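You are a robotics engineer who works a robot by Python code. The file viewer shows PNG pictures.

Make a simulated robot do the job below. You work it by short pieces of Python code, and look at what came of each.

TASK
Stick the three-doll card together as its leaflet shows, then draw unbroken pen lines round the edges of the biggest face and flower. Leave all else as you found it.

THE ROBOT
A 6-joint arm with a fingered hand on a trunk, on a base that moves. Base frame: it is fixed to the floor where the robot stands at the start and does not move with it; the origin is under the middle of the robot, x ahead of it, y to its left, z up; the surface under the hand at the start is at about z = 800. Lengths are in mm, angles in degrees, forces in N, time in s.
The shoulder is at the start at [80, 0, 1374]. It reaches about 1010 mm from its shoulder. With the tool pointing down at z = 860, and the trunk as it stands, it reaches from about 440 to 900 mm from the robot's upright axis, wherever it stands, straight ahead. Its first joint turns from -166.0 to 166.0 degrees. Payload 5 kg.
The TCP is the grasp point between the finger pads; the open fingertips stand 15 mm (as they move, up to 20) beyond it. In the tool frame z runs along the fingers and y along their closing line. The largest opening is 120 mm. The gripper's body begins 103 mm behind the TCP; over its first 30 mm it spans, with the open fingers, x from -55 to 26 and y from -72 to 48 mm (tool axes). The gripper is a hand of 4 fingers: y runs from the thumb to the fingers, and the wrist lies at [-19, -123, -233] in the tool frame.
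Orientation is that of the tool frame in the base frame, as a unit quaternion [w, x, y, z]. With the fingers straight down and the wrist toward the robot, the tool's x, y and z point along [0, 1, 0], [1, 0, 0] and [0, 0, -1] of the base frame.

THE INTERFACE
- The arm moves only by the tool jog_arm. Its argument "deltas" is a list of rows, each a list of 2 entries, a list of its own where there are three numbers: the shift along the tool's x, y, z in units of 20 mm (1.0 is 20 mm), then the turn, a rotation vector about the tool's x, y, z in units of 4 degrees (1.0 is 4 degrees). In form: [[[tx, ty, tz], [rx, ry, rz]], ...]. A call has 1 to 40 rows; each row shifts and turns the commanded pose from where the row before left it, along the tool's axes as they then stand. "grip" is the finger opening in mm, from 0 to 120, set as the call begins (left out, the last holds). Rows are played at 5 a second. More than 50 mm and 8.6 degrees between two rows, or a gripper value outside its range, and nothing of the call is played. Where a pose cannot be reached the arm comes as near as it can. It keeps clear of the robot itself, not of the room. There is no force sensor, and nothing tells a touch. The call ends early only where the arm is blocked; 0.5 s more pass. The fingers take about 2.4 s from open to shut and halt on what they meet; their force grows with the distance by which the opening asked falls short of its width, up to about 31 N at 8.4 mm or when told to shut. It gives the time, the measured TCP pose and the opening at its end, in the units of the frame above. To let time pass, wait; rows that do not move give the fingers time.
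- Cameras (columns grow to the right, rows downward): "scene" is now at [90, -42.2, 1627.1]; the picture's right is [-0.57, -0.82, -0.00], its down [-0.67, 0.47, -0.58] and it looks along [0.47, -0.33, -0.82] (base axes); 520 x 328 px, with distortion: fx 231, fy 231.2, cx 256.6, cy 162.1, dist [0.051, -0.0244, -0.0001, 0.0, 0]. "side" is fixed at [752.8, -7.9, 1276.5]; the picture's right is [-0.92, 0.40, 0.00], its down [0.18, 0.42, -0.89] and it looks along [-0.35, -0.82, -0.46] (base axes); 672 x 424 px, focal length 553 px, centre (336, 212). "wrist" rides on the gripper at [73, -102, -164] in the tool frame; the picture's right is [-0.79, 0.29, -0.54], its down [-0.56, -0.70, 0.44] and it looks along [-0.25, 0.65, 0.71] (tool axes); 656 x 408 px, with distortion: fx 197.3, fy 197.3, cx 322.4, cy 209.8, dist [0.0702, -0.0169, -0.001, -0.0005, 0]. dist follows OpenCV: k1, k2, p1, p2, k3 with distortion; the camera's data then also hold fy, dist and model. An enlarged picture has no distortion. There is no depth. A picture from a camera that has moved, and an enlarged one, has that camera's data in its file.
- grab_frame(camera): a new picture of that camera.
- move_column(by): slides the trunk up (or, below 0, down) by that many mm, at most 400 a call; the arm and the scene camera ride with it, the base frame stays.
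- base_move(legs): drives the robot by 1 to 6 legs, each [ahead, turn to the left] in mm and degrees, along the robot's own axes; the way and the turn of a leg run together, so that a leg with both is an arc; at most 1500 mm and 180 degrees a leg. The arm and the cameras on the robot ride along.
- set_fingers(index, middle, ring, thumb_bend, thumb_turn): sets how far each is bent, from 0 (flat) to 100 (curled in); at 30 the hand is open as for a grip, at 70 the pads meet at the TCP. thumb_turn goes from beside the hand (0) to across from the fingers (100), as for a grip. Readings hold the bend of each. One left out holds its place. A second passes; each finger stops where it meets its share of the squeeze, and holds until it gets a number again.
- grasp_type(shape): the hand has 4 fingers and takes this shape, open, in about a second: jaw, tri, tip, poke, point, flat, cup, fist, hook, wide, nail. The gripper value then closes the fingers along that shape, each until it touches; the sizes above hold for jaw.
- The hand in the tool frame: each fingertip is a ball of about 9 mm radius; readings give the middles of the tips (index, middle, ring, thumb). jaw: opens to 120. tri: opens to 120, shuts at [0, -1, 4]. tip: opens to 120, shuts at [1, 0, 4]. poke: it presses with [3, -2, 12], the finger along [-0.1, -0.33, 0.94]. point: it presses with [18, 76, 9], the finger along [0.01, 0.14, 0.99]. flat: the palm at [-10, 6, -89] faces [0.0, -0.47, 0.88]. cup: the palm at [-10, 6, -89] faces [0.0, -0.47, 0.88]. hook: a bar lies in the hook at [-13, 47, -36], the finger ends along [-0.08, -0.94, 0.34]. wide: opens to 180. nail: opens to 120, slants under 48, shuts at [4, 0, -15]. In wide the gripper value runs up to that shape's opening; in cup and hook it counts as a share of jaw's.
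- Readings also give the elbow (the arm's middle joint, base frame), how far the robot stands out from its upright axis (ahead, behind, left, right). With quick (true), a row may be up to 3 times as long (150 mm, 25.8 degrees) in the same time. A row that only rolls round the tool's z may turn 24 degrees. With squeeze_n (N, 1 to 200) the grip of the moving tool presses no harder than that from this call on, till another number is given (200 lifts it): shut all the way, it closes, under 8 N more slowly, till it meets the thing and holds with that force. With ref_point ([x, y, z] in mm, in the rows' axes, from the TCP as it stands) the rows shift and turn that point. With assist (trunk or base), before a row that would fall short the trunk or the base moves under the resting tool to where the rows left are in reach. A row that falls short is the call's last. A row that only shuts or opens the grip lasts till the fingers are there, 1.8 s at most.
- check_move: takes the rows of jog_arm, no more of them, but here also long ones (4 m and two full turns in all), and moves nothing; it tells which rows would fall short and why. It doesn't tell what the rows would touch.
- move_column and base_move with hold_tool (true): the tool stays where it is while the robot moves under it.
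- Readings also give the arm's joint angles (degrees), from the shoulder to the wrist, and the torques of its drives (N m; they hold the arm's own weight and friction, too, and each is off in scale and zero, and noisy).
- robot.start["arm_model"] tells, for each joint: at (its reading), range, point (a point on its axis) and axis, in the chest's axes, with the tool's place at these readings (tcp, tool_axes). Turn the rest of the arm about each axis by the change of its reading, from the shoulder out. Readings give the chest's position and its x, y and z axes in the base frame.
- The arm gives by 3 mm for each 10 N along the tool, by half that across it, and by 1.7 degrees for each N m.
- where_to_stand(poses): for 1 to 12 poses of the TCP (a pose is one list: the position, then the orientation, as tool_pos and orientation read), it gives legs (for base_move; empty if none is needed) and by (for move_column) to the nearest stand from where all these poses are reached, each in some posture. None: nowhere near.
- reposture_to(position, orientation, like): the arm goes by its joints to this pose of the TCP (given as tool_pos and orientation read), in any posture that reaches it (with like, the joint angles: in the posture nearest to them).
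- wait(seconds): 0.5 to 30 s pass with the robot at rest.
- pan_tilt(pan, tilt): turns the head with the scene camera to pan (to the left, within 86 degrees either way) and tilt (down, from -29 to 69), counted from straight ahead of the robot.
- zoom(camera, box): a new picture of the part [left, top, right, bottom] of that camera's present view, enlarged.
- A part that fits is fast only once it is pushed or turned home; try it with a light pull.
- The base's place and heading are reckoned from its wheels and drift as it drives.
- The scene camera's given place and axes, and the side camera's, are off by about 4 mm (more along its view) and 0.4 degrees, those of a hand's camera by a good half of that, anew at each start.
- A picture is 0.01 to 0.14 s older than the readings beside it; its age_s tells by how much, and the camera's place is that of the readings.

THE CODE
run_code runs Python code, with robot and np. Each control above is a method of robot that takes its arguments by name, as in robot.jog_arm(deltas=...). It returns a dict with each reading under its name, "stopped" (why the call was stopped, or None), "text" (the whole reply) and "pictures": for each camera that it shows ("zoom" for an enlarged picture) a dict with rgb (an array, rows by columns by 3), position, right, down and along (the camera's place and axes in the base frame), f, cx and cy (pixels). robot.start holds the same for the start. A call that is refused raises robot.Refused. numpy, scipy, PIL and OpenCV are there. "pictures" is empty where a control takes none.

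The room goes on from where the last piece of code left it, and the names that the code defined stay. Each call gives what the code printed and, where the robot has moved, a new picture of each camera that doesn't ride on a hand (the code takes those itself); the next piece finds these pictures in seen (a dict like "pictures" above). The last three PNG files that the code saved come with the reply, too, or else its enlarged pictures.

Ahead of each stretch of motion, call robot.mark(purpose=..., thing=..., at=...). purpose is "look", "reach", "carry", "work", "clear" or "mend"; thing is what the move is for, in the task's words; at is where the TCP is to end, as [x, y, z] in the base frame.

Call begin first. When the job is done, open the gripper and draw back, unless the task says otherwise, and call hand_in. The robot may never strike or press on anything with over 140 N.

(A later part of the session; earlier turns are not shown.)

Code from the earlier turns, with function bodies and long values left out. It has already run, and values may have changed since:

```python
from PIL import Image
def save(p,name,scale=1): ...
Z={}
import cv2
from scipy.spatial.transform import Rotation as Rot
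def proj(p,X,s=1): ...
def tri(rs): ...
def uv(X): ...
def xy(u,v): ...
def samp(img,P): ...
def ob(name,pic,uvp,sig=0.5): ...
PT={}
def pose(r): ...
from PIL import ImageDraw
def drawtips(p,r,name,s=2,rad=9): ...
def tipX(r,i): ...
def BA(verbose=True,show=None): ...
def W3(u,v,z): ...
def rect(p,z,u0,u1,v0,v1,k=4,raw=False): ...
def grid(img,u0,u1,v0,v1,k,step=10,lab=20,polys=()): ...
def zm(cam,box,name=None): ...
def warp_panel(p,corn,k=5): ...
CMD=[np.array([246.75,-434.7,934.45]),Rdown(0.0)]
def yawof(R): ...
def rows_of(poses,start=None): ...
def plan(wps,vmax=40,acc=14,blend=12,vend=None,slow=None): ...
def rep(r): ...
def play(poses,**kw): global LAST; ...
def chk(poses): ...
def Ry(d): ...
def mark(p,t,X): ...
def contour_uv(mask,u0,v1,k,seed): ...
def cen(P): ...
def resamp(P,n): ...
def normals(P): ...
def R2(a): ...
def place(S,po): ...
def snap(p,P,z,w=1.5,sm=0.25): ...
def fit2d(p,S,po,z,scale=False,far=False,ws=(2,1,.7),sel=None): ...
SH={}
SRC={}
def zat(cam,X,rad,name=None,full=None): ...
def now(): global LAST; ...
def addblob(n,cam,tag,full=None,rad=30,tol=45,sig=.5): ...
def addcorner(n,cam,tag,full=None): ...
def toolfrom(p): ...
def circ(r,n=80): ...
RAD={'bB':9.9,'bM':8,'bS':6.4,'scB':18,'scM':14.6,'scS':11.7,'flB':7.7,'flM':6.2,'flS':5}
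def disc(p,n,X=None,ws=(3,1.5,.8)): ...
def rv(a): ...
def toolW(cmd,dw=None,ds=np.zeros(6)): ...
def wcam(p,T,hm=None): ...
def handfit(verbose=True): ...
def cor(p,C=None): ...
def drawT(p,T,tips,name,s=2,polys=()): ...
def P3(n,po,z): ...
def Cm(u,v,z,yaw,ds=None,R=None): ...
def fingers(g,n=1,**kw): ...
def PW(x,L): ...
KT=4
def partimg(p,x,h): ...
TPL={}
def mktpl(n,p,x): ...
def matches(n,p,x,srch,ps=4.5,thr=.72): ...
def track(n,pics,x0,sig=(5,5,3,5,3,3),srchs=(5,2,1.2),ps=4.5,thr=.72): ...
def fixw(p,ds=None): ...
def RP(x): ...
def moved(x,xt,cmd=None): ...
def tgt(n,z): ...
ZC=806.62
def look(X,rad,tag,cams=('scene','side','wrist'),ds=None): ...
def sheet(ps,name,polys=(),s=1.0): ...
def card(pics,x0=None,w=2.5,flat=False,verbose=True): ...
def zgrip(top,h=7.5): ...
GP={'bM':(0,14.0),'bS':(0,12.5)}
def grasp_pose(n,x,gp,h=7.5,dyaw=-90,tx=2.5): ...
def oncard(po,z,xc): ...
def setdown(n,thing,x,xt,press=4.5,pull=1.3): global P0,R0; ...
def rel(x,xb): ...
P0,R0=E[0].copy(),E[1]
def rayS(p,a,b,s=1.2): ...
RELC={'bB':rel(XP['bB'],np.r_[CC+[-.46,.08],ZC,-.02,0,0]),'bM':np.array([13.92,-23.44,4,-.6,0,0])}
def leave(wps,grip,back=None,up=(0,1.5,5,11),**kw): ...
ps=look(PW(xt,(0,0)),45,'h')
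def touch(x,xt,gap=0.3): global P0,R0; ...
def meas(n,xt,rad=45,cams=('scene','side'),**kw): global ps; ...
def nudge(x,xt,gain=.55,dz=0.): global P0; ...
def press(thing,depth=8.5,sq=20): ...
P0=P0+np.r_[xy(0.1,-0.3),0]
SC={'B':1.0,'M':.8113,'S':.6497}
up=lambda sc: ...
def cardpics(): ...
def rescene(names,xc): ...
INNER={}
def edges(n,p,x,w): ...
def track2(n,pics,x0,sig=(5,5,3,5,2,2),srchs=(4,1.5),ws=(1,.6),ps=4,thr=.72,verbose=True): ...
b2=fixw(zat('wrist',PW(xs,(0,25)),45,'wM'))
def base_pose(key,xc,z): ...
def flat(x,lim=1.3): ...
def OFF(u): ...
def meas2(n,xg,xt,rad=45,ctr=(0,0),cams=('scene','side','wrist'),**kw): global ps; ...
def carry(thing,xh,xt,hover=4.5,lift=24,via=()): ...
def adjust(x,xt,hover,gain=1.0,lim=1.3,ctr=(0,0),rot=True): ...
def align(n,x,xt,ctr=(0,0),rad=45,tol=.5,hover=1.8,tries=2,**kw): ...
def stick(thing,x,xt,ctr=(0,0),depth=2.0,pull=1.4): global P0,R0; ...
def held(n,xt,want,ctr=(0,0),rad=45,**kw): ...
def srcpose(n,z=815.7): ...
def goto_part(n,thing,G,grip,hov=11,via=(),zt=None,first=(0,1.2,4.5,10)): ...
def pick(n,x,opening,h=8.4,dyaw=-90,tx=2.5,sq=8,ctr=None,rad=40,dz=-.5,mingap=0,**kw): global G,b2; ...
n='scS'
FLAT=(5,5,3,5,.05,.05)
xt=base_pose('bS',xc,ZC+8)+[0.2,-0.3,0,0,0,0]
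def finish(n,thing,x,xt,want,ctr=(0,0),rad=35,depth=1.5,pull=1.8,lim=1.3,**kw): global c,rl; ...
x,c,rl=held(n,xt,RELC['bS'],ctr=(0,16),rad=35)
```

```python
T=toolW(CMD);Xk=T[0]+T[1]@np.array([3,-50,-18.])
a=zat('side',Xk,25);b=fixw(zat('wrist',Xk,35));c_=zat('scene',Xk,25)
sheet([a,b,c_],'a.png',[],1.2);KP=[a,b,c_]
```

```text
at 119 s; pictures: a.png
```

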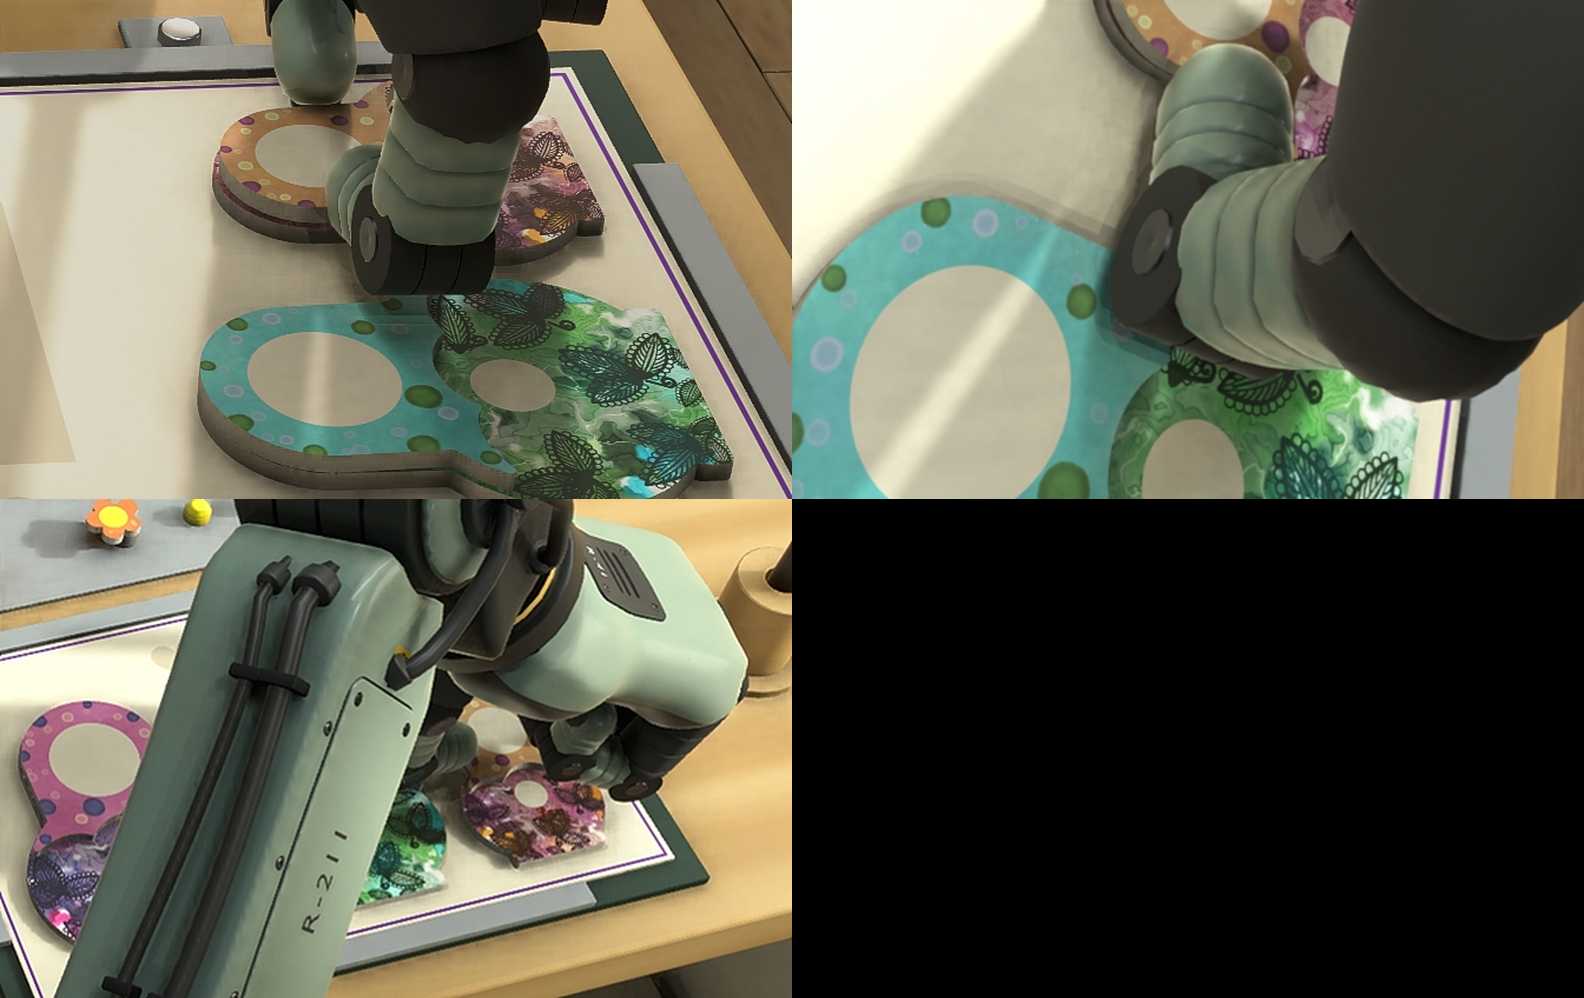

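```python
Xc,e=tri([rayS(KP[0],368,240),rayS(KP[1],1152-792,240)]);print(uv(Xc),Xc[2],e,'tool',T[1].T@(Xc-T[0]))
c=cor(KP[0]);d=np.linalg.norm(Xc-c['position']);k=660/KP[0]['rgb'].shape[1]*1.2;print('radius',(292-240)/k/c['f']*d)
print(uv(T[0]),T[0][2],'scarf top',PW(x,(0,16))[2],np.degrees(Rot.from_matrix(T[1]@Ry(-92).T).as_rotvec()))
```

```text
[369.76 514.63] 829.9676273391536 [np.float64(0.16913253605456857), np.float64(0.16913253605462733)] tool [  9.22 -51.65 -21.26]
radius 10.404986984074972
[420.99 504.49] 808.1247834376047 scarf top 815.9587482599069 [-1.11 -3.08 -0.39]
at 119 s; pictures: none, as the robot has not moved
```

```python
mark('mend','small scarf',P0)
xc=c.copy() if isinstance(c,np.ndarray) else card(cardpics());xc[2]=ZC;xc[4:]=0
xt=base_pose('bS',xc,ZC+8)+[0.1,-0.1,0,0,0,0]
y=x.copy();y[4:]=0;y[2]=PW(x,(0,16))[2]
E=moved(y,xt+[0,0,2.2,0,0,0])
r=play([(CMD[0]+[0,0,2.5],CMD[1]),(E[0]+[0,0,3.5],E[1]),(E[0]+[0,0,1.5],E[1]),E,E,E])
x=meas2(n,xt+[0,0,2,0,0,0],xt,ctr=(0,16),rad=35)
```

```text
card d [-0.35 -0.1  -0.04  0.22 -0.01 -0.  ] n [341, 214] res 0.04
t 120.3 stop None uvz [421.84 506.38] 809.4 yaw -94.27 err uvz [-1.04  1.87] -1.08 rot [0.02 0.18 0.07] gap 29.3 tips [2.9, 24.3, -13.4] [3.3, -26.1, -15.9] chest 1240.8 j6 -96.2
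scS pose [420.15 494.31 817.2   -1.45  -0.84   0.66] n [19, 15] [84, 171] med res 0.07
   off [ 0.34  0.47  2.58 -1.5  -0.84  0.66] at grip/ctr [0.76 0.47] 2.34
at 120 s; pictures: scene, side, 491_zoom.png, 493_zoom.png, 495_zoom.png
```

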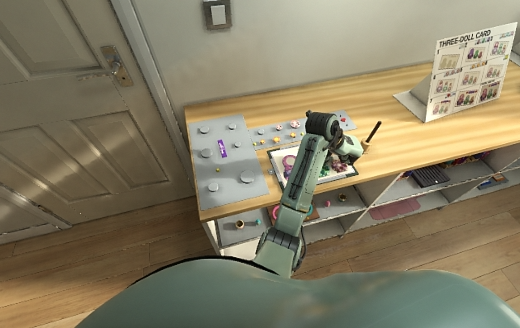

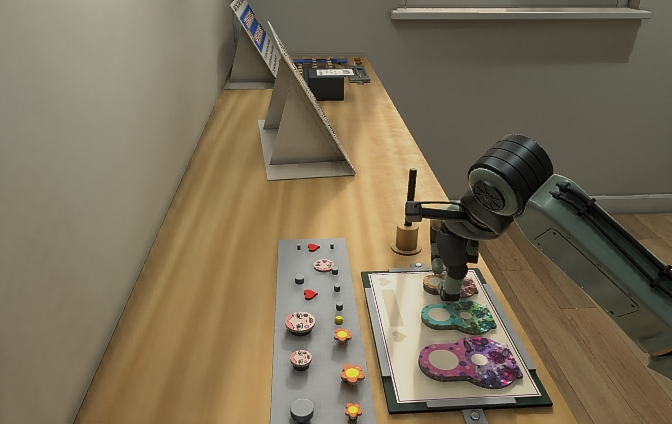

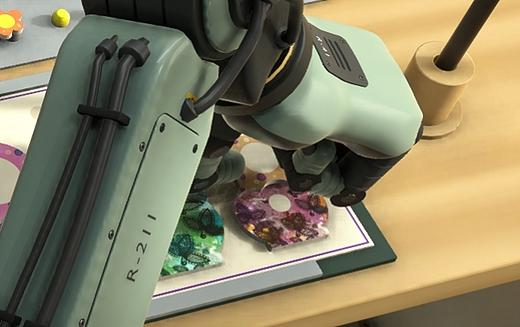

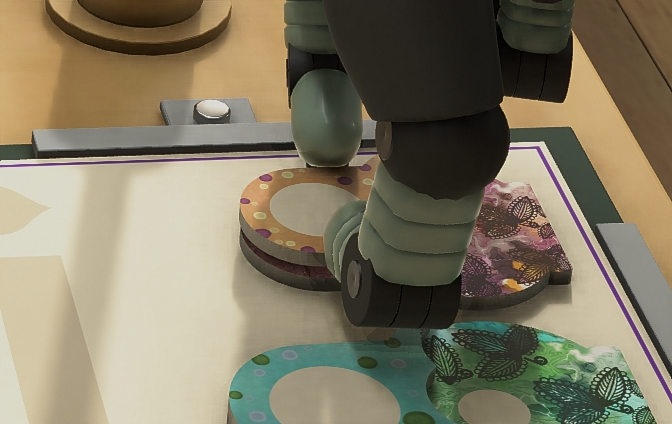

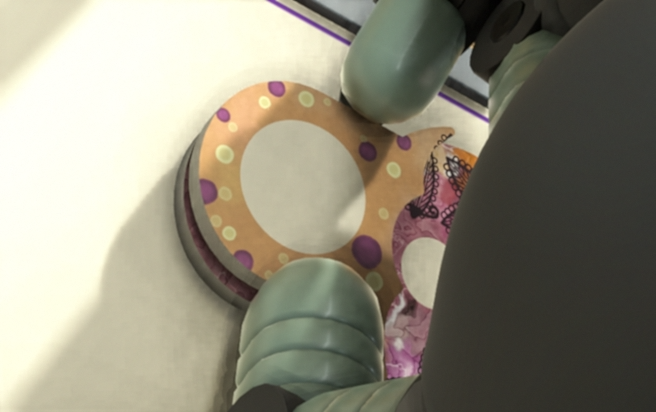

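```python
def stick(thing,x,xt,ctr=(0,0),depth=1.0,pull=1.8,trim=(0,0),hold=4):
    global P0,R0
    gap=(PW(x,ctr)-PW(xt,ctr))[2];P0=CMD[0]-[0,0,gap]+np.r_[xy(*trim),0];R0=CMD[1];mark('work',thing,P0)
    zs=([gap*.55] if gap>1.8 else [])+[0.3,-depth*.6]+[-depth]*hold+[-depth*.2,pull*.5,pull,pull]
    return play([(P0+[0,0,d],R0) for d in zs])
stick('small scarf',x,xt,ctr=(0,16),depth=1.0,trim=(-.5,0));x,c,rl=held(n,xt,RELC['bS'],ctr=(0,16),rad=35)
sheet(ps,'a.png',[(PW(x,SH[n]),(0,255,255))],1.2)
```

```text
t 122.8 stop None uvz [422.43 505.  ] 808.2 yaw -94.27 err uvz [0.05 0.48] -1.74 rot [0.02 0.18 0.07] gap 29.4 tips [2.9, 24.3, -13.4] [2.0, -26.3, -15.7] chest 1240.8 j6 -96.1
scS pose [420.24 493.82 816.01  -1.35  -0.47   0.35] n [17, 16] [80, 173] med res 0.06
   off [ 0.43 -0.01  1.39 -1.4  -0.47  0.35] at grip/ctr [ 0.82 -0.02] 1.26
card d [-0.4   0.17  1.06  0.29 -0.54 -0.11] n [349, 213] res 0.06
   on card [ 87.59 -33.06   7.86  -1.64   0.06   0.46] want [ 87.04 -32.5    4.    -0.18   0.     0.  ] card lift here 1.38 part lift 1.26
at 123 s; pictures: scene, side, a.png
```

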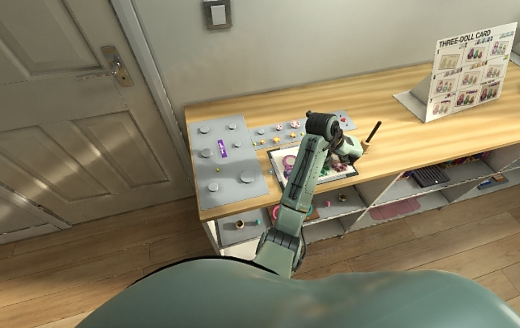

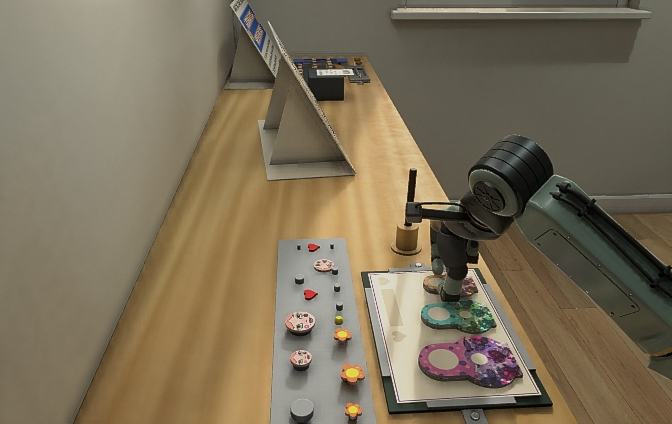

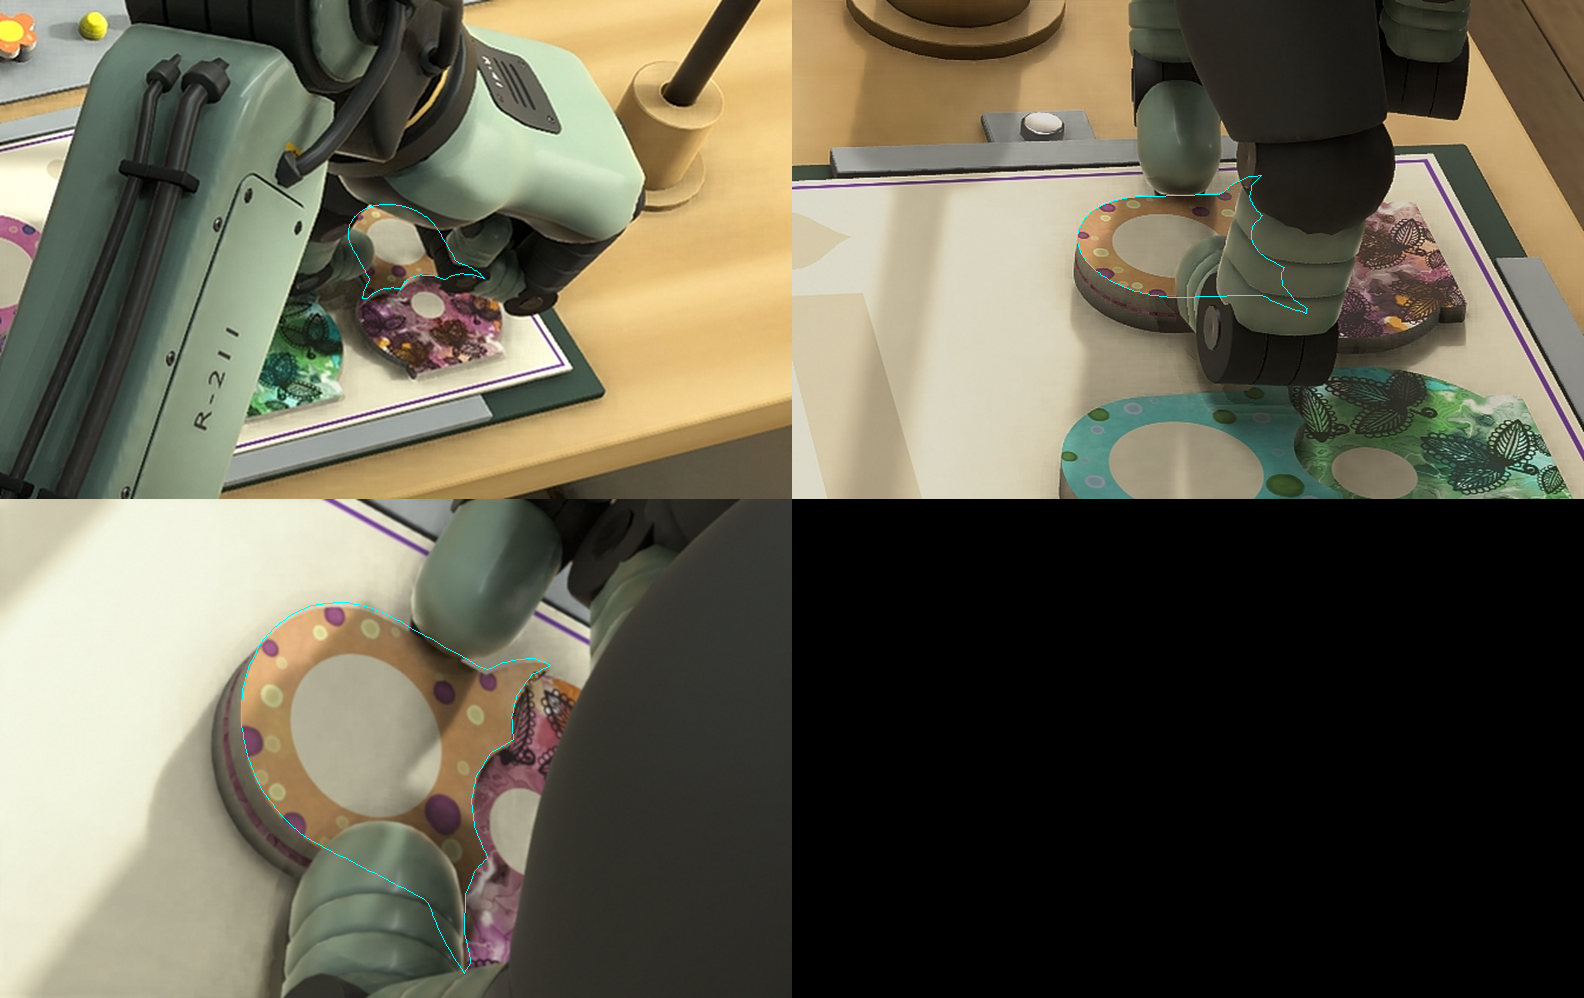

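```python
RELC['scS']=np.array([87.59,-33.06,8,-1.64,0,0])
for n,pic,c0,z,r0 in(('fB','s2',(342.6,714),815.7,19.6),('fS','s2',(272.8,714),815.7,12.8),('fM','s1',(499,683),806.5,15.9)):
    if n=='fS':
        Z['s4']=zm('side',[265,325,377,395]);pic='s4'
    x_,e=fit2d(Z[pic],circ(r0,120),(*c0,0),z,scale=True,ws=(2,1,.6));print(n,x_,x_[3]*r0,e);SRC[n]=np.r_[x_[:2],0];SH[n]=circ(x_[3]*r0,120)
ims=[]
for n,pic,z in(('fB','s2',815.7),('fM','s1',806.5),('fS','s4',815.7)):
    h=SH[n][0,0]*1.15;k=250/h;B=(SRC[n][0]-h,SRC[n][0]+h,SRC[n][1]-h,SRC[n][1]+h);im=Image.fromarray(cv2.resize(rect(Z[pic],z,*B,k),(500,500)));d=ImageDraw.Draw(im);d.line([(250,0),(250,500)],fill=(0,0,255));d.line([(0,250),(500,250)],fill=(0,0,255));d.ellipse([250-250/1.15,250-250/1.15,250+250/1.15,250+250/1.15],outline=(255,0,0));ims.append(np.array(im))
ims2=[]
for n,pic in(('flB','s3'),('flM','s2'),('flS','s3')):
    c0=uv(PT[n]);h=RAD[n]*2.3;k=250/h;B=(c0[0]-h,c0[0]+h,c0[1]-h,c0[1]+h);im=Image.fromarray(cv2.resize(rect(Z[pic],815.7,*B,k),(500,500)));d=ImageDraw.Draw(im);d.line([(250,0),(250,500)],fill=(0,0,255));d.line([(0,250),(500,250)],fill=(0,0,255));ims2.append(np.array(im))
Image.fromarray(np.vstack([np.hstack(ims),np.hstack(ims2)])).save('a.png')
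```

```text
fB [342.88 714.03  -0.12   1.  ] 19.571019123252682 0.05067777229335421
fS [273.02 714.13  -3.36   0.99] 12.73304618577059 0.046815645569719025
fM [499.14 683.6    9.36   1.04] 16.554407402774064 0.29577409213199973
at 123 s; pictures: a.png
```

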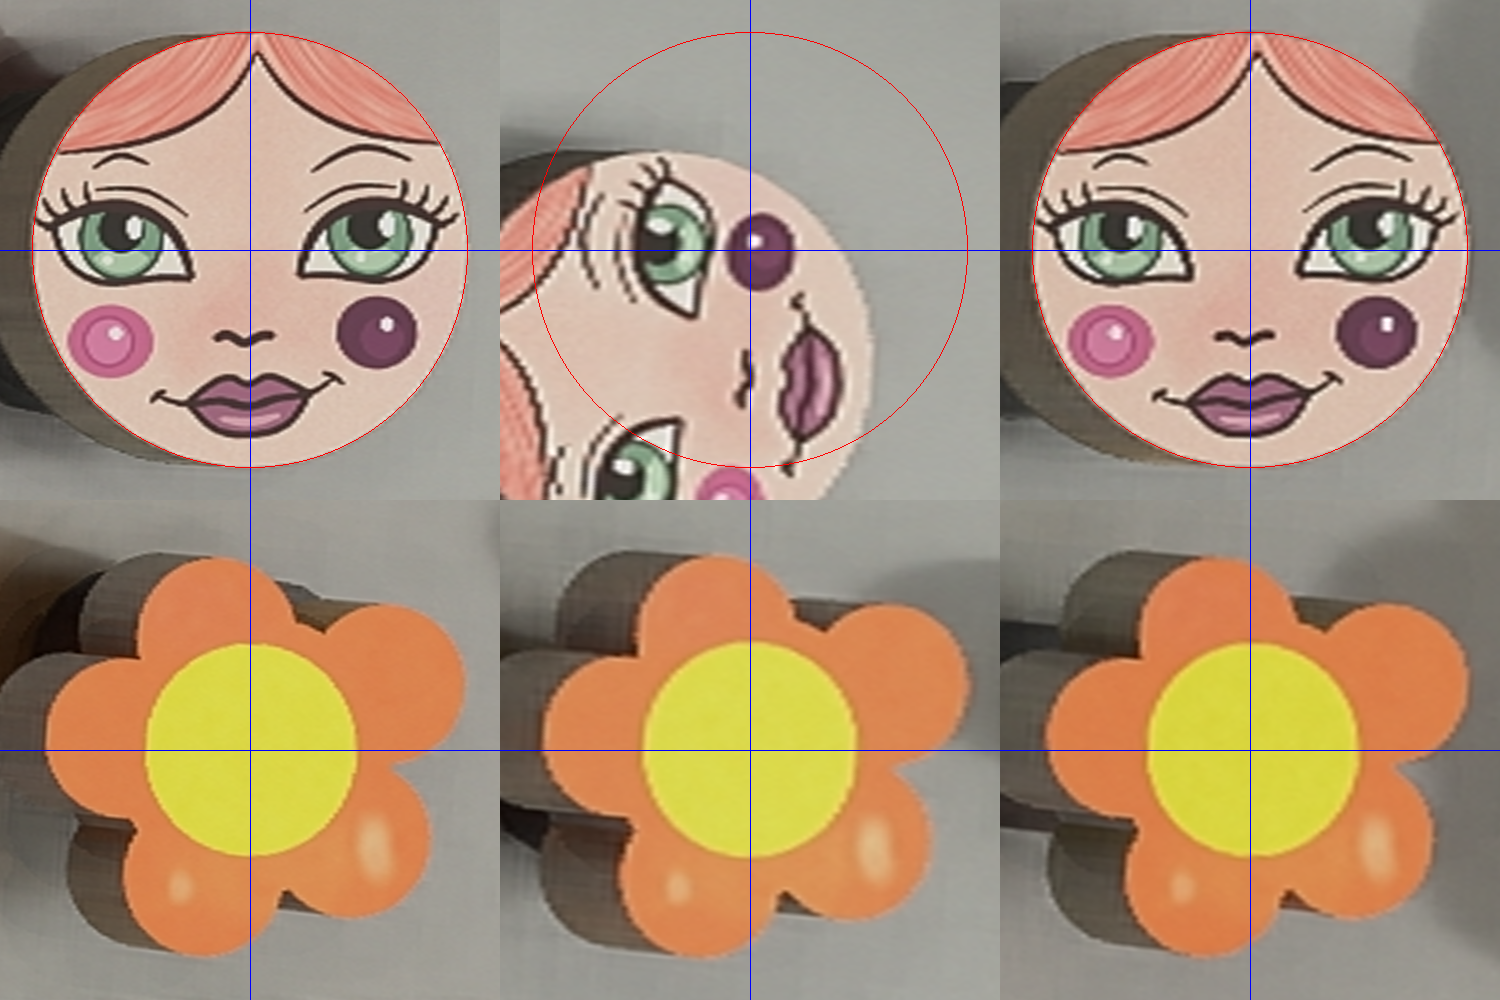

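```python
mktpl('fB',Z['s2'],[*SRC['fB'][:2],815.7,0,0,0])
def scaled_tpl(n,src,pic,x,sc):
    SH[n]=SH[src]*sc;h=np.ceil(np.abs(SH[n]).max()+8);a=(np.arange(int(2*h*KT))+.5)/KT-h;U,V=np.meshgrid(a,-a);c=cor(pic);w=proj(c,PW(np.array(x,float),np.stack([U,V],-1)/sc)).astype(np.float32)
    im=cv2.remap(cv2.GaussianBlur(pic['rgb'].astype(np.float32),(0,0),1.2/sc),w[...,0]-.5,w[...,1]-.5,cv2.INTER_CUBIC);m=np.zeros(im.shape[:2],np.uint8)
    cv2.fillPoly(m,[np.round(np.c_[(SH[n][:,0]+h)*KT-.5,(h-SH[n][:,1])*KT-.5]).astype(np.int32)],1);TPL[n]=(im,m,h)
xfB=[*SRC['fB'][:2],815.7,0,0,0]
scaled_tpl('fM','fB',Z['s2'],xfB,.8113);scaled_tpl('fS','fB',Z['s2'],xfB,.6497)
XS={}
XS['fB']=track2('fB',[Z['s2'],Z['p3']],xfB,ps=3.5);XS['fS']=track2('fS',[Z['s4'],Z['p3']],[*SRC['fS'][:2],815.7,0,0,0],ps=3)
XS['fM']=track2('fM',[Z['s1'],Z['p3']],[492.6,674.3,806.5,85,0,0],ps=3.5,sig=(5,5,3,10,2,2))
k=16;c0=uv(PT['flB']);B=(c0[0]-20,c0[0]+20,c0[1]-20,c0[1]+20);a=cv2.GaussianBlur(rect(Z['s3'],815.7,*B,k).astype(np.float32),(0,0),1.5)
P=contour_uv((a[...,0]-a[...,2])>85,B[0],B[3],k,c0);FLW=resamp(P-c0,200);SH['flB']=FLW;INNER['flB']=[circ(7.62,60)];xflB=[*c0,815.7,0,0,0];mktpl('flB',Z['s3'],xflB)
for n,sc,pic in(('flB',1,'s3'),('flM',.8113,'s2'),('flS',.6497,'s3')):
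    if n!='flB':scaled_tpl(n,'flB',Z['s3'],xflB,sc);INNER[n]=[circ(7.62*sc,60)]
    XS[n]=track2(n,[Z[pic],Z['p3']],[*uv(PT[n]),815.7,0,0,0],srchs=(),ws=(1.2,.8,.5))
for d in range(0,180,10):
    e=np.array([np.cos(np.radians(d)),np.sin(np.radians(d))]);t=np.array([-e[1],e[0]]);pr=FLW@e;i,j=pr.argmax(),pr.argmin();print(d,'width %.1f mid %.1f  lateral contacts %.1f %.1f'%(pr[i]-pr[j],(pr[i]+pr[j])/2,FLW[i]@t,FLW[j]@t))
B=(455,570,640,725);grid(rect(Z['s1'],806.5,*B,10),*B,10,polys=[place(SH['fM'],XS['fM'][[0,1,3]])]).save('a.png')
for n in('bB','bM','bS'):print(n,R2(-SRC[n][2])@(uv(PT[n])-SRC[n][:2])/SC[n[1]])
```

```text
fB pose [342.81 714.04 815.78   0.05   0.08  -0.04] n [89, 88] [98, 92] med res 0.03
fS pose [272.86 714.14 815.84   0.09   0.26  -0.13] n [43, 43] [99, 87] med res 0.03
fM pose [492.33 675.21 806.63  80.95  -0.02  -0.25] n [48, 48] [100, 96] med res 0.04
flB pose [242.92 655.09 815.75  -0.21  -0.24   0.11] n [] [224, 211] med res 0.04
flM pose [312.34 660.96 815.7   -0.81  -0.18  -0.04] n [] [226, 204] med res 0.04
flS pose [187.59 659.56 815.87  -0.1   -0.36  -0.09] n [] [224, 207] med res 0.04
0 width 29.6 mid 0.3  lateral contacts 5.1 0.3
10 width 30.1 mid 0.8  lateral contacts 2.9 2.3
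20 width 29.9 mid 1.3  lateral contacts 1.1 3.7
30 width 29.3 mid 1.6  lateral contacts -0.7 -6.0
40 width 29.9 mid 1.0  lateral contacts -2.5 -4.6
50 width 30.0 mid 0.3  lateral contacts -4.2 -3.1
60 width 29.5 mid -0.4  lateral contacts -5.8 -1.5
70 width 28.4 mid -1.0  lateral contacts -7.2 0.1
80 width 28.0 mid -1.0  lateral contacts 3.7 1.7
90 width 28.1 mid -0.5  lateral contacts 2.4 3.3
100 width 27.7 mid 0.0  lateral contacts 1.0 4.8
110 width 27.8 mid 0.0  lateral contacts -0.4 -4.9
120 width 28.3 mid -0.5  lateral contacts -1.8 -3.0
130 width 28.2 mid -0.9  lateral contacts -3.6 -1.4
140 width 28.0 mid -1.0  lateral contacts 5.0 0.2
150 width 28.6 mid -0.6  lateral contacts 3.7 1.8
160 width 28.7 mid -0.1  lateral contacts 2.2 3.9
170 width 28.7 mid 0.1  lateral contacts 0.2 -6.1
bB [  1.86 -15.34]
bM [  1.77 -15.79]
bS [  1.73 -15.42]
at 123 s; pictures: a.png
```

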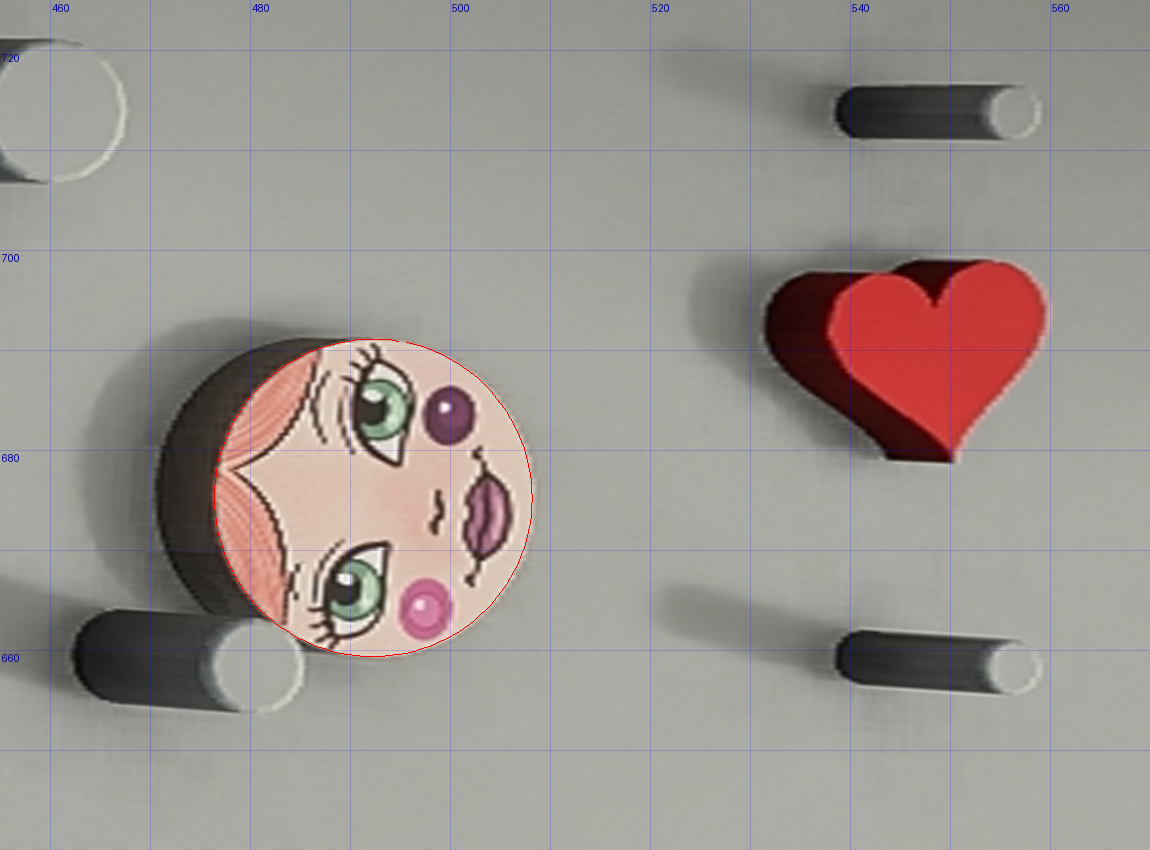

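```python
for n in XS:XS[n][4:]=0
GP.update({k:(0,0) for k in('fB','fM','fS')})
mark('clear','small scarf',P0+[0,0,20])
r=play([(P0+[0,0,.5],R0),(P0+[0,0,.2],R0)])
n='fB';xs=XS[n];G=grasp_pose(n,xs,GP[n],h=9,tx=3)
r=goto_part(n,'big face',G,44)
xc=card(cardpics());x=meas2('scS',base_pose('scS',xc,ZC+8),base_pose('bS',xc,ZC+8),ctr=(0,20),cams=('scene','side'),rad=35);print(rel(x,xc))
b=fixw(zat('wrist',PW(xs,(0,0)),32,'wM'));x=track2(n,[b],xs,sig=FLAT);print(x-xs);track(n,[b],xs,sig=FLAT,ps=3.5)
sheet([b]+ps,'a.png',[(PW(x,SH[n]),(255,0,0))],1.2)
```

```text
t 123.4 stop None uvz [422.16 506.07] 807.3 yaw -94.27 err uvz [-0.22  1.55] -1.04 rot [0.02 0.18 0.07] gap 29.5 tips [2.9, 24.3, -13.4] [2.0, -26.3, -15.7] chest 1240.9 j6 -95.9
t 127.2 stop None uvz [340.92 710.83] 820.1 yaw -89.93 err uvz [-2.72  0.7 ] -2.19 rot [ 0.17  0.37 -0.1 ] gap 44.1 tips [2.6, 31.2, -14.8] [1.5, -32.7, -16.3] chest 1240.8 j6 -90.7
card d [-0.23  0.06 -0.08  0.28 -0.07  0.02] n [281, 334] res 0.07
scS pose [420.74 494.06 813.8   -1.28   0.16   1.01] n [41, 0] [233, 31] med res 0.07
   off [ 0.87 -0.13 -0.82 -1.38  0.16  1.01] at grip/ctr [ 1.35 -0.13] -0.77
[ 87.9  -32.64   7.26  -1.56   0.22   0.99]
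fB pose [345.29 714.27 815.81  -0.07   0.    -0.  ] n [60] [92] med res 0.03
[ 2.48  0.23  0.03 -0.12  0.   -0.  ]
fB pose [345.22 714.3  815.89  -0.05  -0.     0.  ] n [83] med res 0.02
at 127 s; pictures: scene, side, a.png
```

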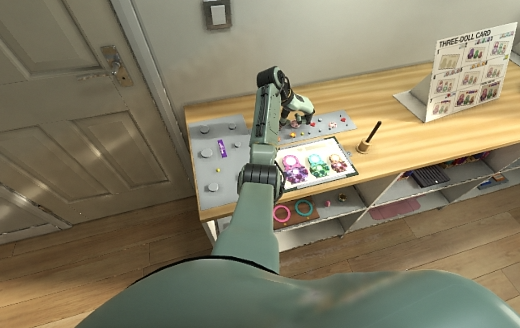

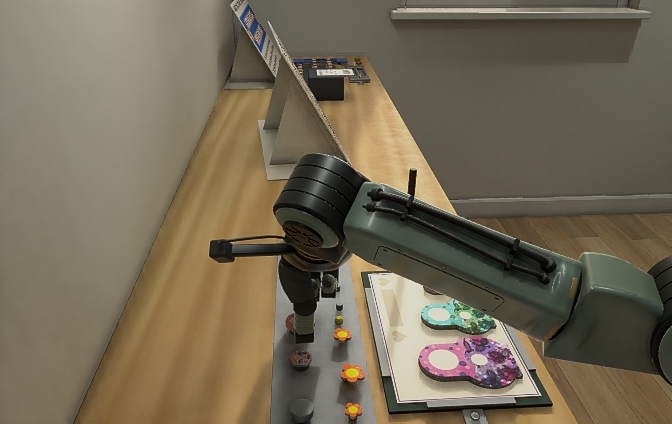

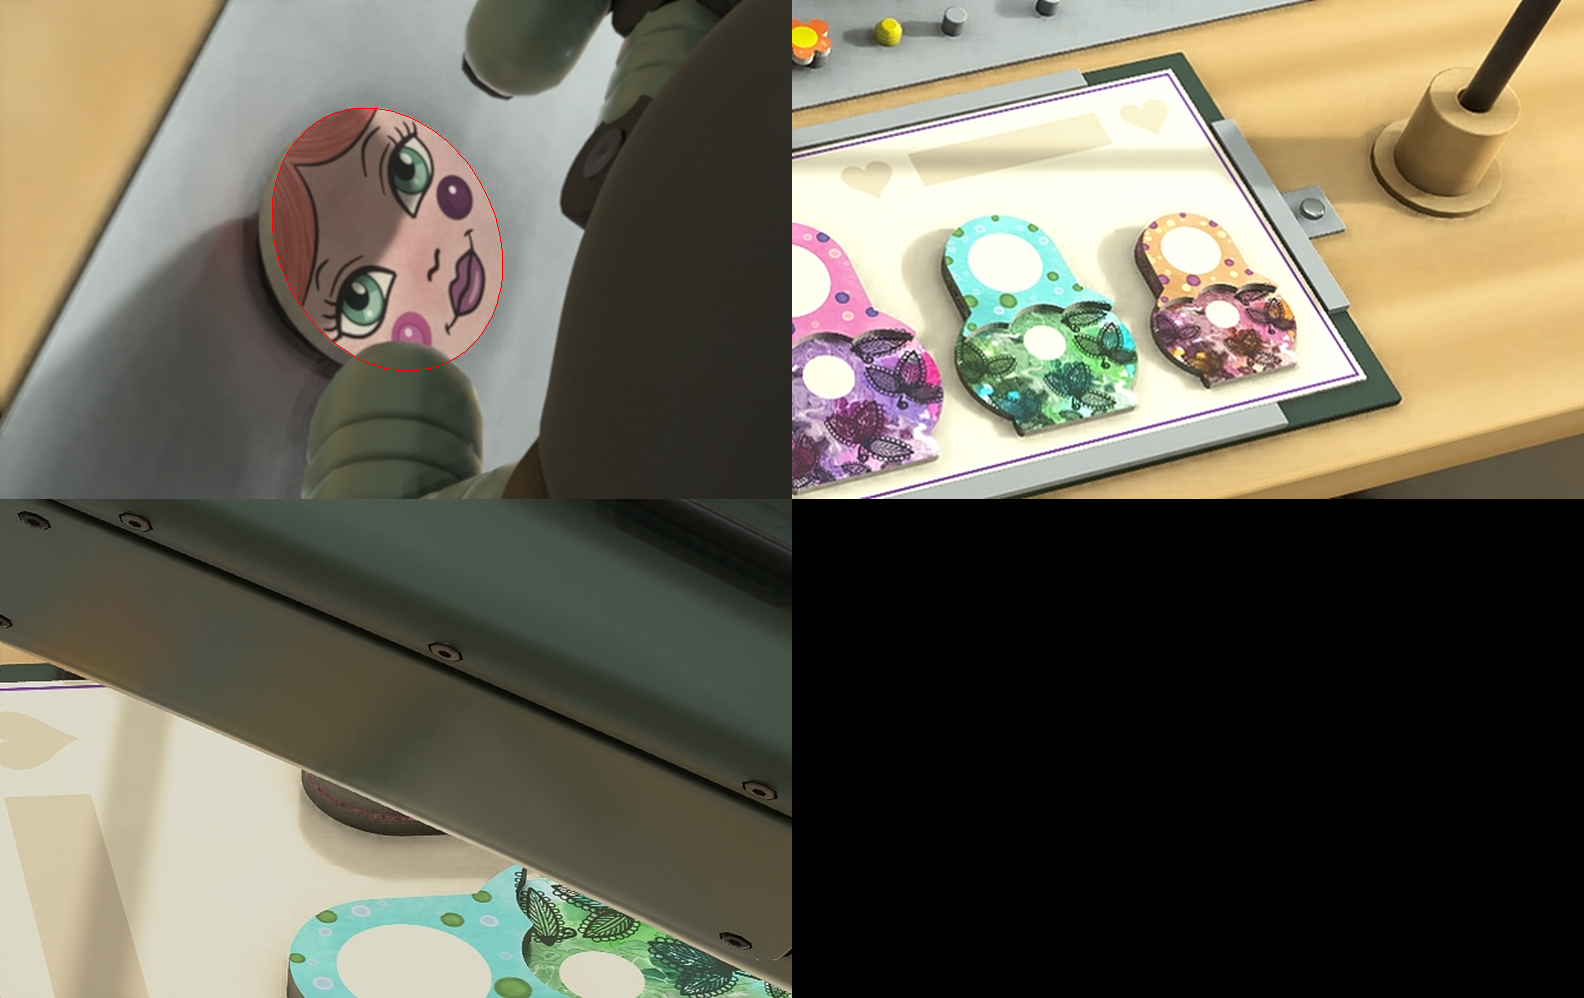

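```python
def spot(key,loc,xc,z,yaw=None):
    b=base_pose(key,xc,z);q=b[:2]+R2(b[3])@np.array(loc);return np.array([q[0],q[1],z,xc[3] if yaw is None else yaw,0,0])
x[0]-=.5
xh=pick(n,x,None,h=8.9,tx=2.7,mingap=28,rad=32,dz=0,sig=(5,5,3,5,1,1))
xt=spot('scB',(0,30.33),xc,ZC+12);xt[:2]=xt[:2]*.7+.3*spot('bB',(0,30.33),xc,0)[:2]
r=carry('big face',xh,xt,hover=4.5,lift=18)
x=meas2(n,xt+[0,0,4.5,0,0,0],xt,rad=30,ps=3.5) if False else None
def meas2(n,xg,xt,rad=45,ctr=(0,0),cams=('scene','side','wrist'),**kw):
    global ps
    ps=look(PW(xg,ctr),rad,'h',cams);x=track2(n,[p for p in ps if p['cam']!='wrist'],xg,**{**TK.get(n,{}),**kw})
    print('   off',x-xt,'at grip/ctr',uv(PW(x,ctr))-uv(PW(xt,ctr)),(PW(x,ctr)-PW(xt,ctr))[2].round(2));return x
TK={'fB':dict(ps=3.5),'fM':dict(ps=3.2),'fS':dict(ps=2.8)}
x=meas2(n,xt+[0,0,4.5,0,0,0],xt,rad=30)
sheet(ps+[b2],'a.png',[(PW(x,SH[n]),(0,255,255))],1.2)
```

```text
t 128.2 stop None uvz [344.01 711.7 ] 809.3 yaw -89.7 err uvz [-1.61  1.04] -1.93 rot [0.13 0.15 0.25] gap 44.1 tips [2.6, 31.2, -14.8] [1.5, -32.7, -16.3] chest 1240.8 j6 -89.1
t 129.5 stop None uvz [343.8  712.58] 808.6 yaw -89.7 err uvz [-1.81  1.92] -2.63 rot [0.13 0.15 0.25] gap 28.2 tips [3.4, 24.5, -13.6] [2.4, -20.3, -17.1] chest 1240.8 j6 -89.1
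fB pose [343.79 714.4  814.87   0.36  -0.29   0.07] n [35] [75] med res 0.02
top - tcp 5.166573314371135
t 132.6 stop None uvz [259.86 541.1 ] 814.9 yaw -89.7 err uvz [-1.35  2.11] -3.72 rot [0.13 0.15 0.33] gap 0.0 tips [5.7, 5.9, -13.9] [3.1, -9.4, -16.2] chest 1240.8 j6 -108.5
fB pose [258.16 546.11 822.29   0.32  -0.76  -0.83] n [0, 0] [15, 20] med res 0.15
   off [-1.69  3.19  3.67  0.04 -0.76 -0.83] at grip/ctr [-1.69  3.19] 3.67
at 133 s; pictures: scene, side, a.png
```

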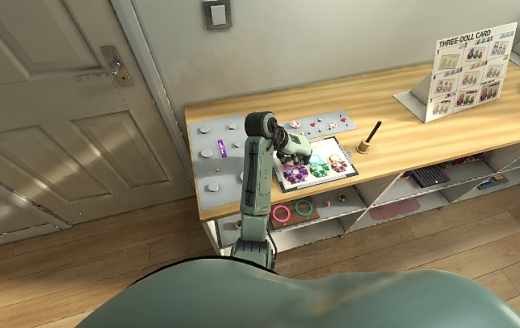

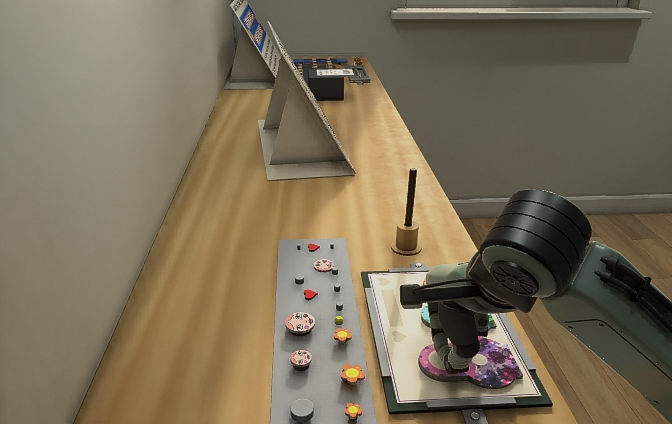

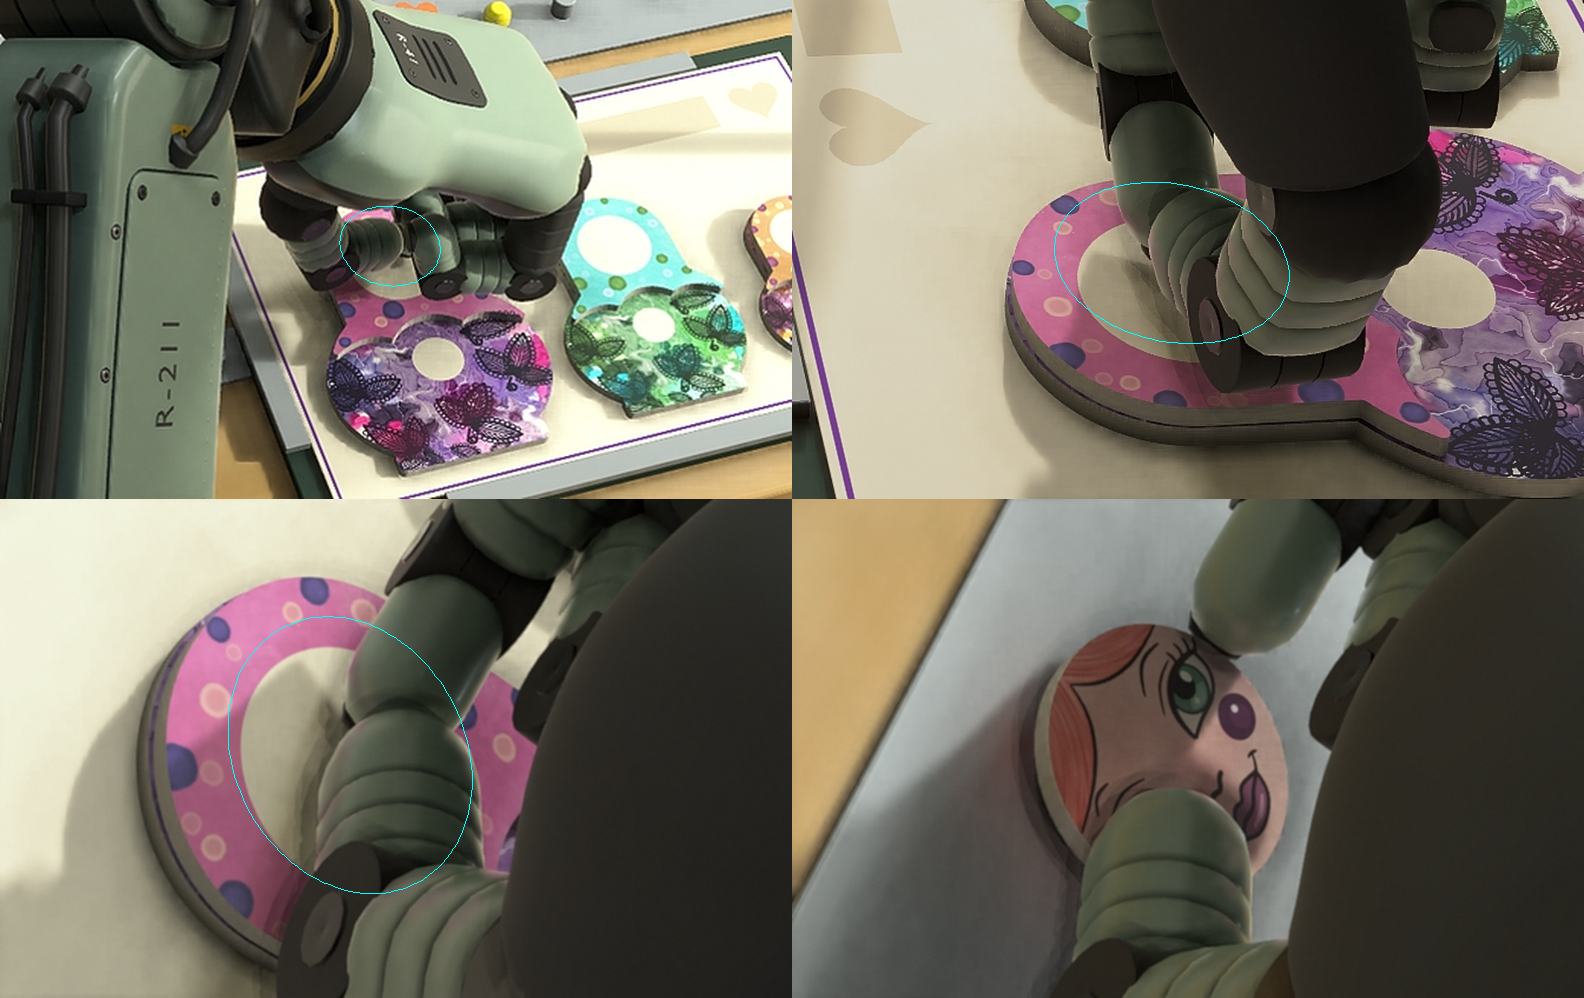

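```python
a=zat('side',W3(335,700,810),45);b=zat('scene',W3(335,700,810),60)
sheet([a,b],'a.png',[],1.2)
x=track2('fB',[a,b],XS['fB'],ps=3.5);print(x-XS['fB'])
```

```text
fB pose [341.4  714.21 815.77   0.75   0.13  -0.03] n [89, 89] [98, 96] med res 0.08
[-1.41  0.17 -0.01  0.71  0.13 -0.03]
at 133 s; pictures: a.png
```

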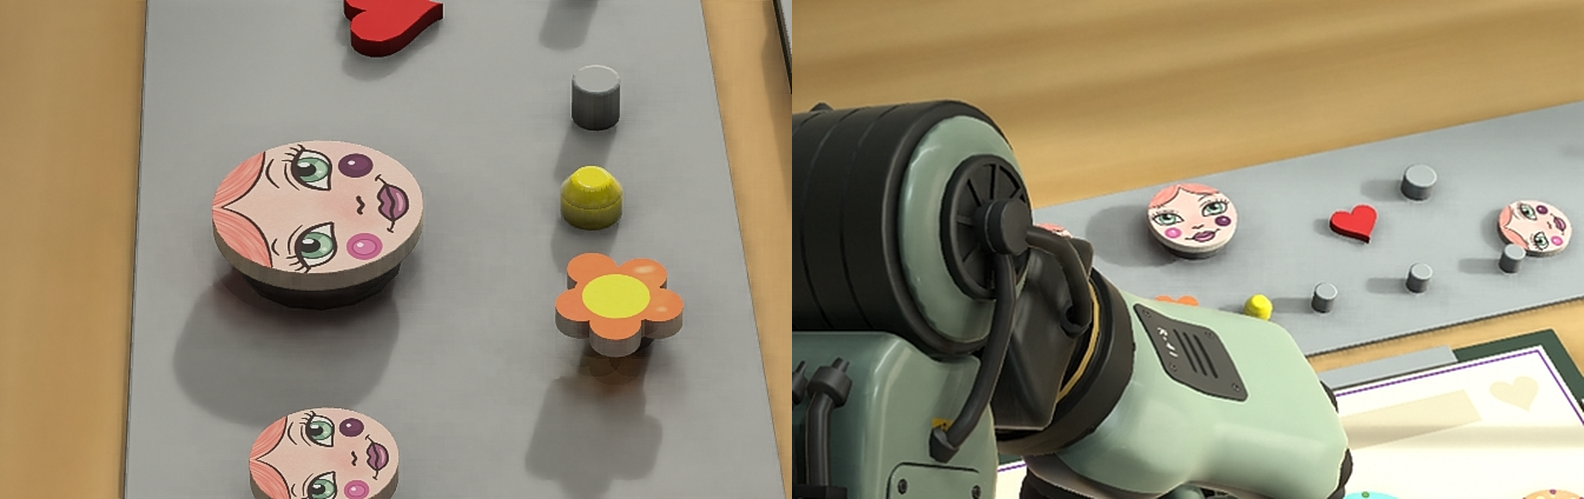

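```python
XS['fB']=x.copy();XS['fB'][4:]=0
def pick(n,x,W,opening=None,want=7.0,dyaw=-90,tx=2.7,sq=8,rad=32,tol=1.8,**kw):
    global G,b2
    kw={**TK.get(n,{}),**kw}
    x=x.copy();G=grasp_pose(n,x,GP[n],h=15-want,dyaw=dyaw,tx=tx)
    play(plan([(G[0]+[0,0,5],G[1]),G],vmax=5,acc=3,blend=2),**({} if opening is None else {'grip':opening}))
    for i in range(2):
        b2=fixw(zat('wrist',PW(x,GP[n]),rad,'wM'));x=track2(n,[b2],x,sig=FLAT,**kw);T=toolW(CMD);t=T[1].T@(PW(x,GP[n])-T[0]);print('part in tool',t)
        if -t[2]>want-.6 and abs(t[0]-tx)<1.6 or i==1:break
        G=grasp_pose(n,x,GP[n],h=15-want,dyaw=dyaw,tx=tx);play([G,G,G])
    r=fingers(0,squeeze_n=sq)
    b2=fixw(zat('wrist',PW(x,GP[n]),rad,'wM'));xh=track2(n,[b2],x,sig=(5,5,3,8,1.5,1.5),**kw);print('held in tool',T[1].T@(PW(xh,GP[n])-T[0]))
    if abs(r['finger_gap']-(W-7.2))>tol:save(b2,'a.png',2);raise RuntimeError('odd gap')
    return xh
n='fB';xs=XS[n];G=grasp_pose(n,xs,GP[n],h=8,tx=3)
mark('mend','big face',G[0])
r=play(plan([(CMD[0]+[0,0,14],CMD[1]),(G[0]+[0,0,22],G[1]),(G[0]+[0,0,11],G[1])],blend=8),grip=44)
b=fixw(zat('wrist',PW(xs,(0,0)),32,'wM'));x=track2(n,[b],xs,sig=FLAT,ps=3.5);print(x-xs)
xh=pick(n,x,39.1)
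r=carry('big face',xh,xt,hover=5,lift=18)
x=meas2(n,xt+[0,0,4.5,0,0,0],xt,rad=30)
sheet(ps+[b2],'a.png',[(PW(x,SH[n]),(0,255,255))],1.2)
```

```text
t 134.6 stop None uvz [341.61 711.6 ] 819.8 yaw -89.0 err uvz [-0.66  1.3 ] -1.48 rot [0.26 0.24 0.12] gap 44.1 tips [3.3, 30.8, -15.5] [3.2, -32.0, -17.5] chest 1240.8 j6 -90.5
fB pose [341.79 714.32 814.5    0.74   0.    -0.  ] n [78] [90] med res 0.03
[ 0.39  0.11 -1.26 -0.01  0.   -0.  ]
t 135.8 stop None uvz [340.86 712.5 ] 805.9 yaw -89.0 err uvz [-1.79  1.79] -3.12 rot [0.22 0.01 0.13] gap 44.1 tips [3.3, 30.8, -15.5] [3.2, -32.0, -17.5] chest 1240.8 j6 -88.9
fB pose [342.13 714.35 815.63   0.56   0.01  -0.  ] n [83] [92] med res 0.02
part in tool [ 2.72  0.34 -8.13]
t 137.5 stop None uvz [341.78 712.29] 807.9 yaw -89.0 err uvz [-0.87  1.59] -1.12 rot [ 0.34 -0.01  0.13] gap 30.7 tips [2.8, 24.8, -13.2] [2.9, -25.9, -15.8] chest 1240.9 j6 -88.9
fB pose [341.07 714.82 814.76   0.04  -0.12  -0.6 ] n [70] [77] med res 0.03
held in tool [ 3.21 -0.71 -7.25]
t 140.3 stop None uvz [259.98 539.87] 815.0 yaw -88.89 err uvz [-1.02  1.24] -2.03 rot [ 0.11  0.03 -0.  ] gap 30.5 tips [2.8, 24.8, -13.2] [2.9, -25.9, -15.8] chest 1240.8 j6 -108.1
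fB pose [258.92 543.28 822.91  -0.06  -1.08  -0.12] n [39, 34] [49, 53] med res 0.06
   off [-0.93  0.36  4.29 -0.34 -1.08 -0.12] at grip/ctr [-0.93  0.36] 4.29
at 140 s; pictures: scene, side, a.png
```

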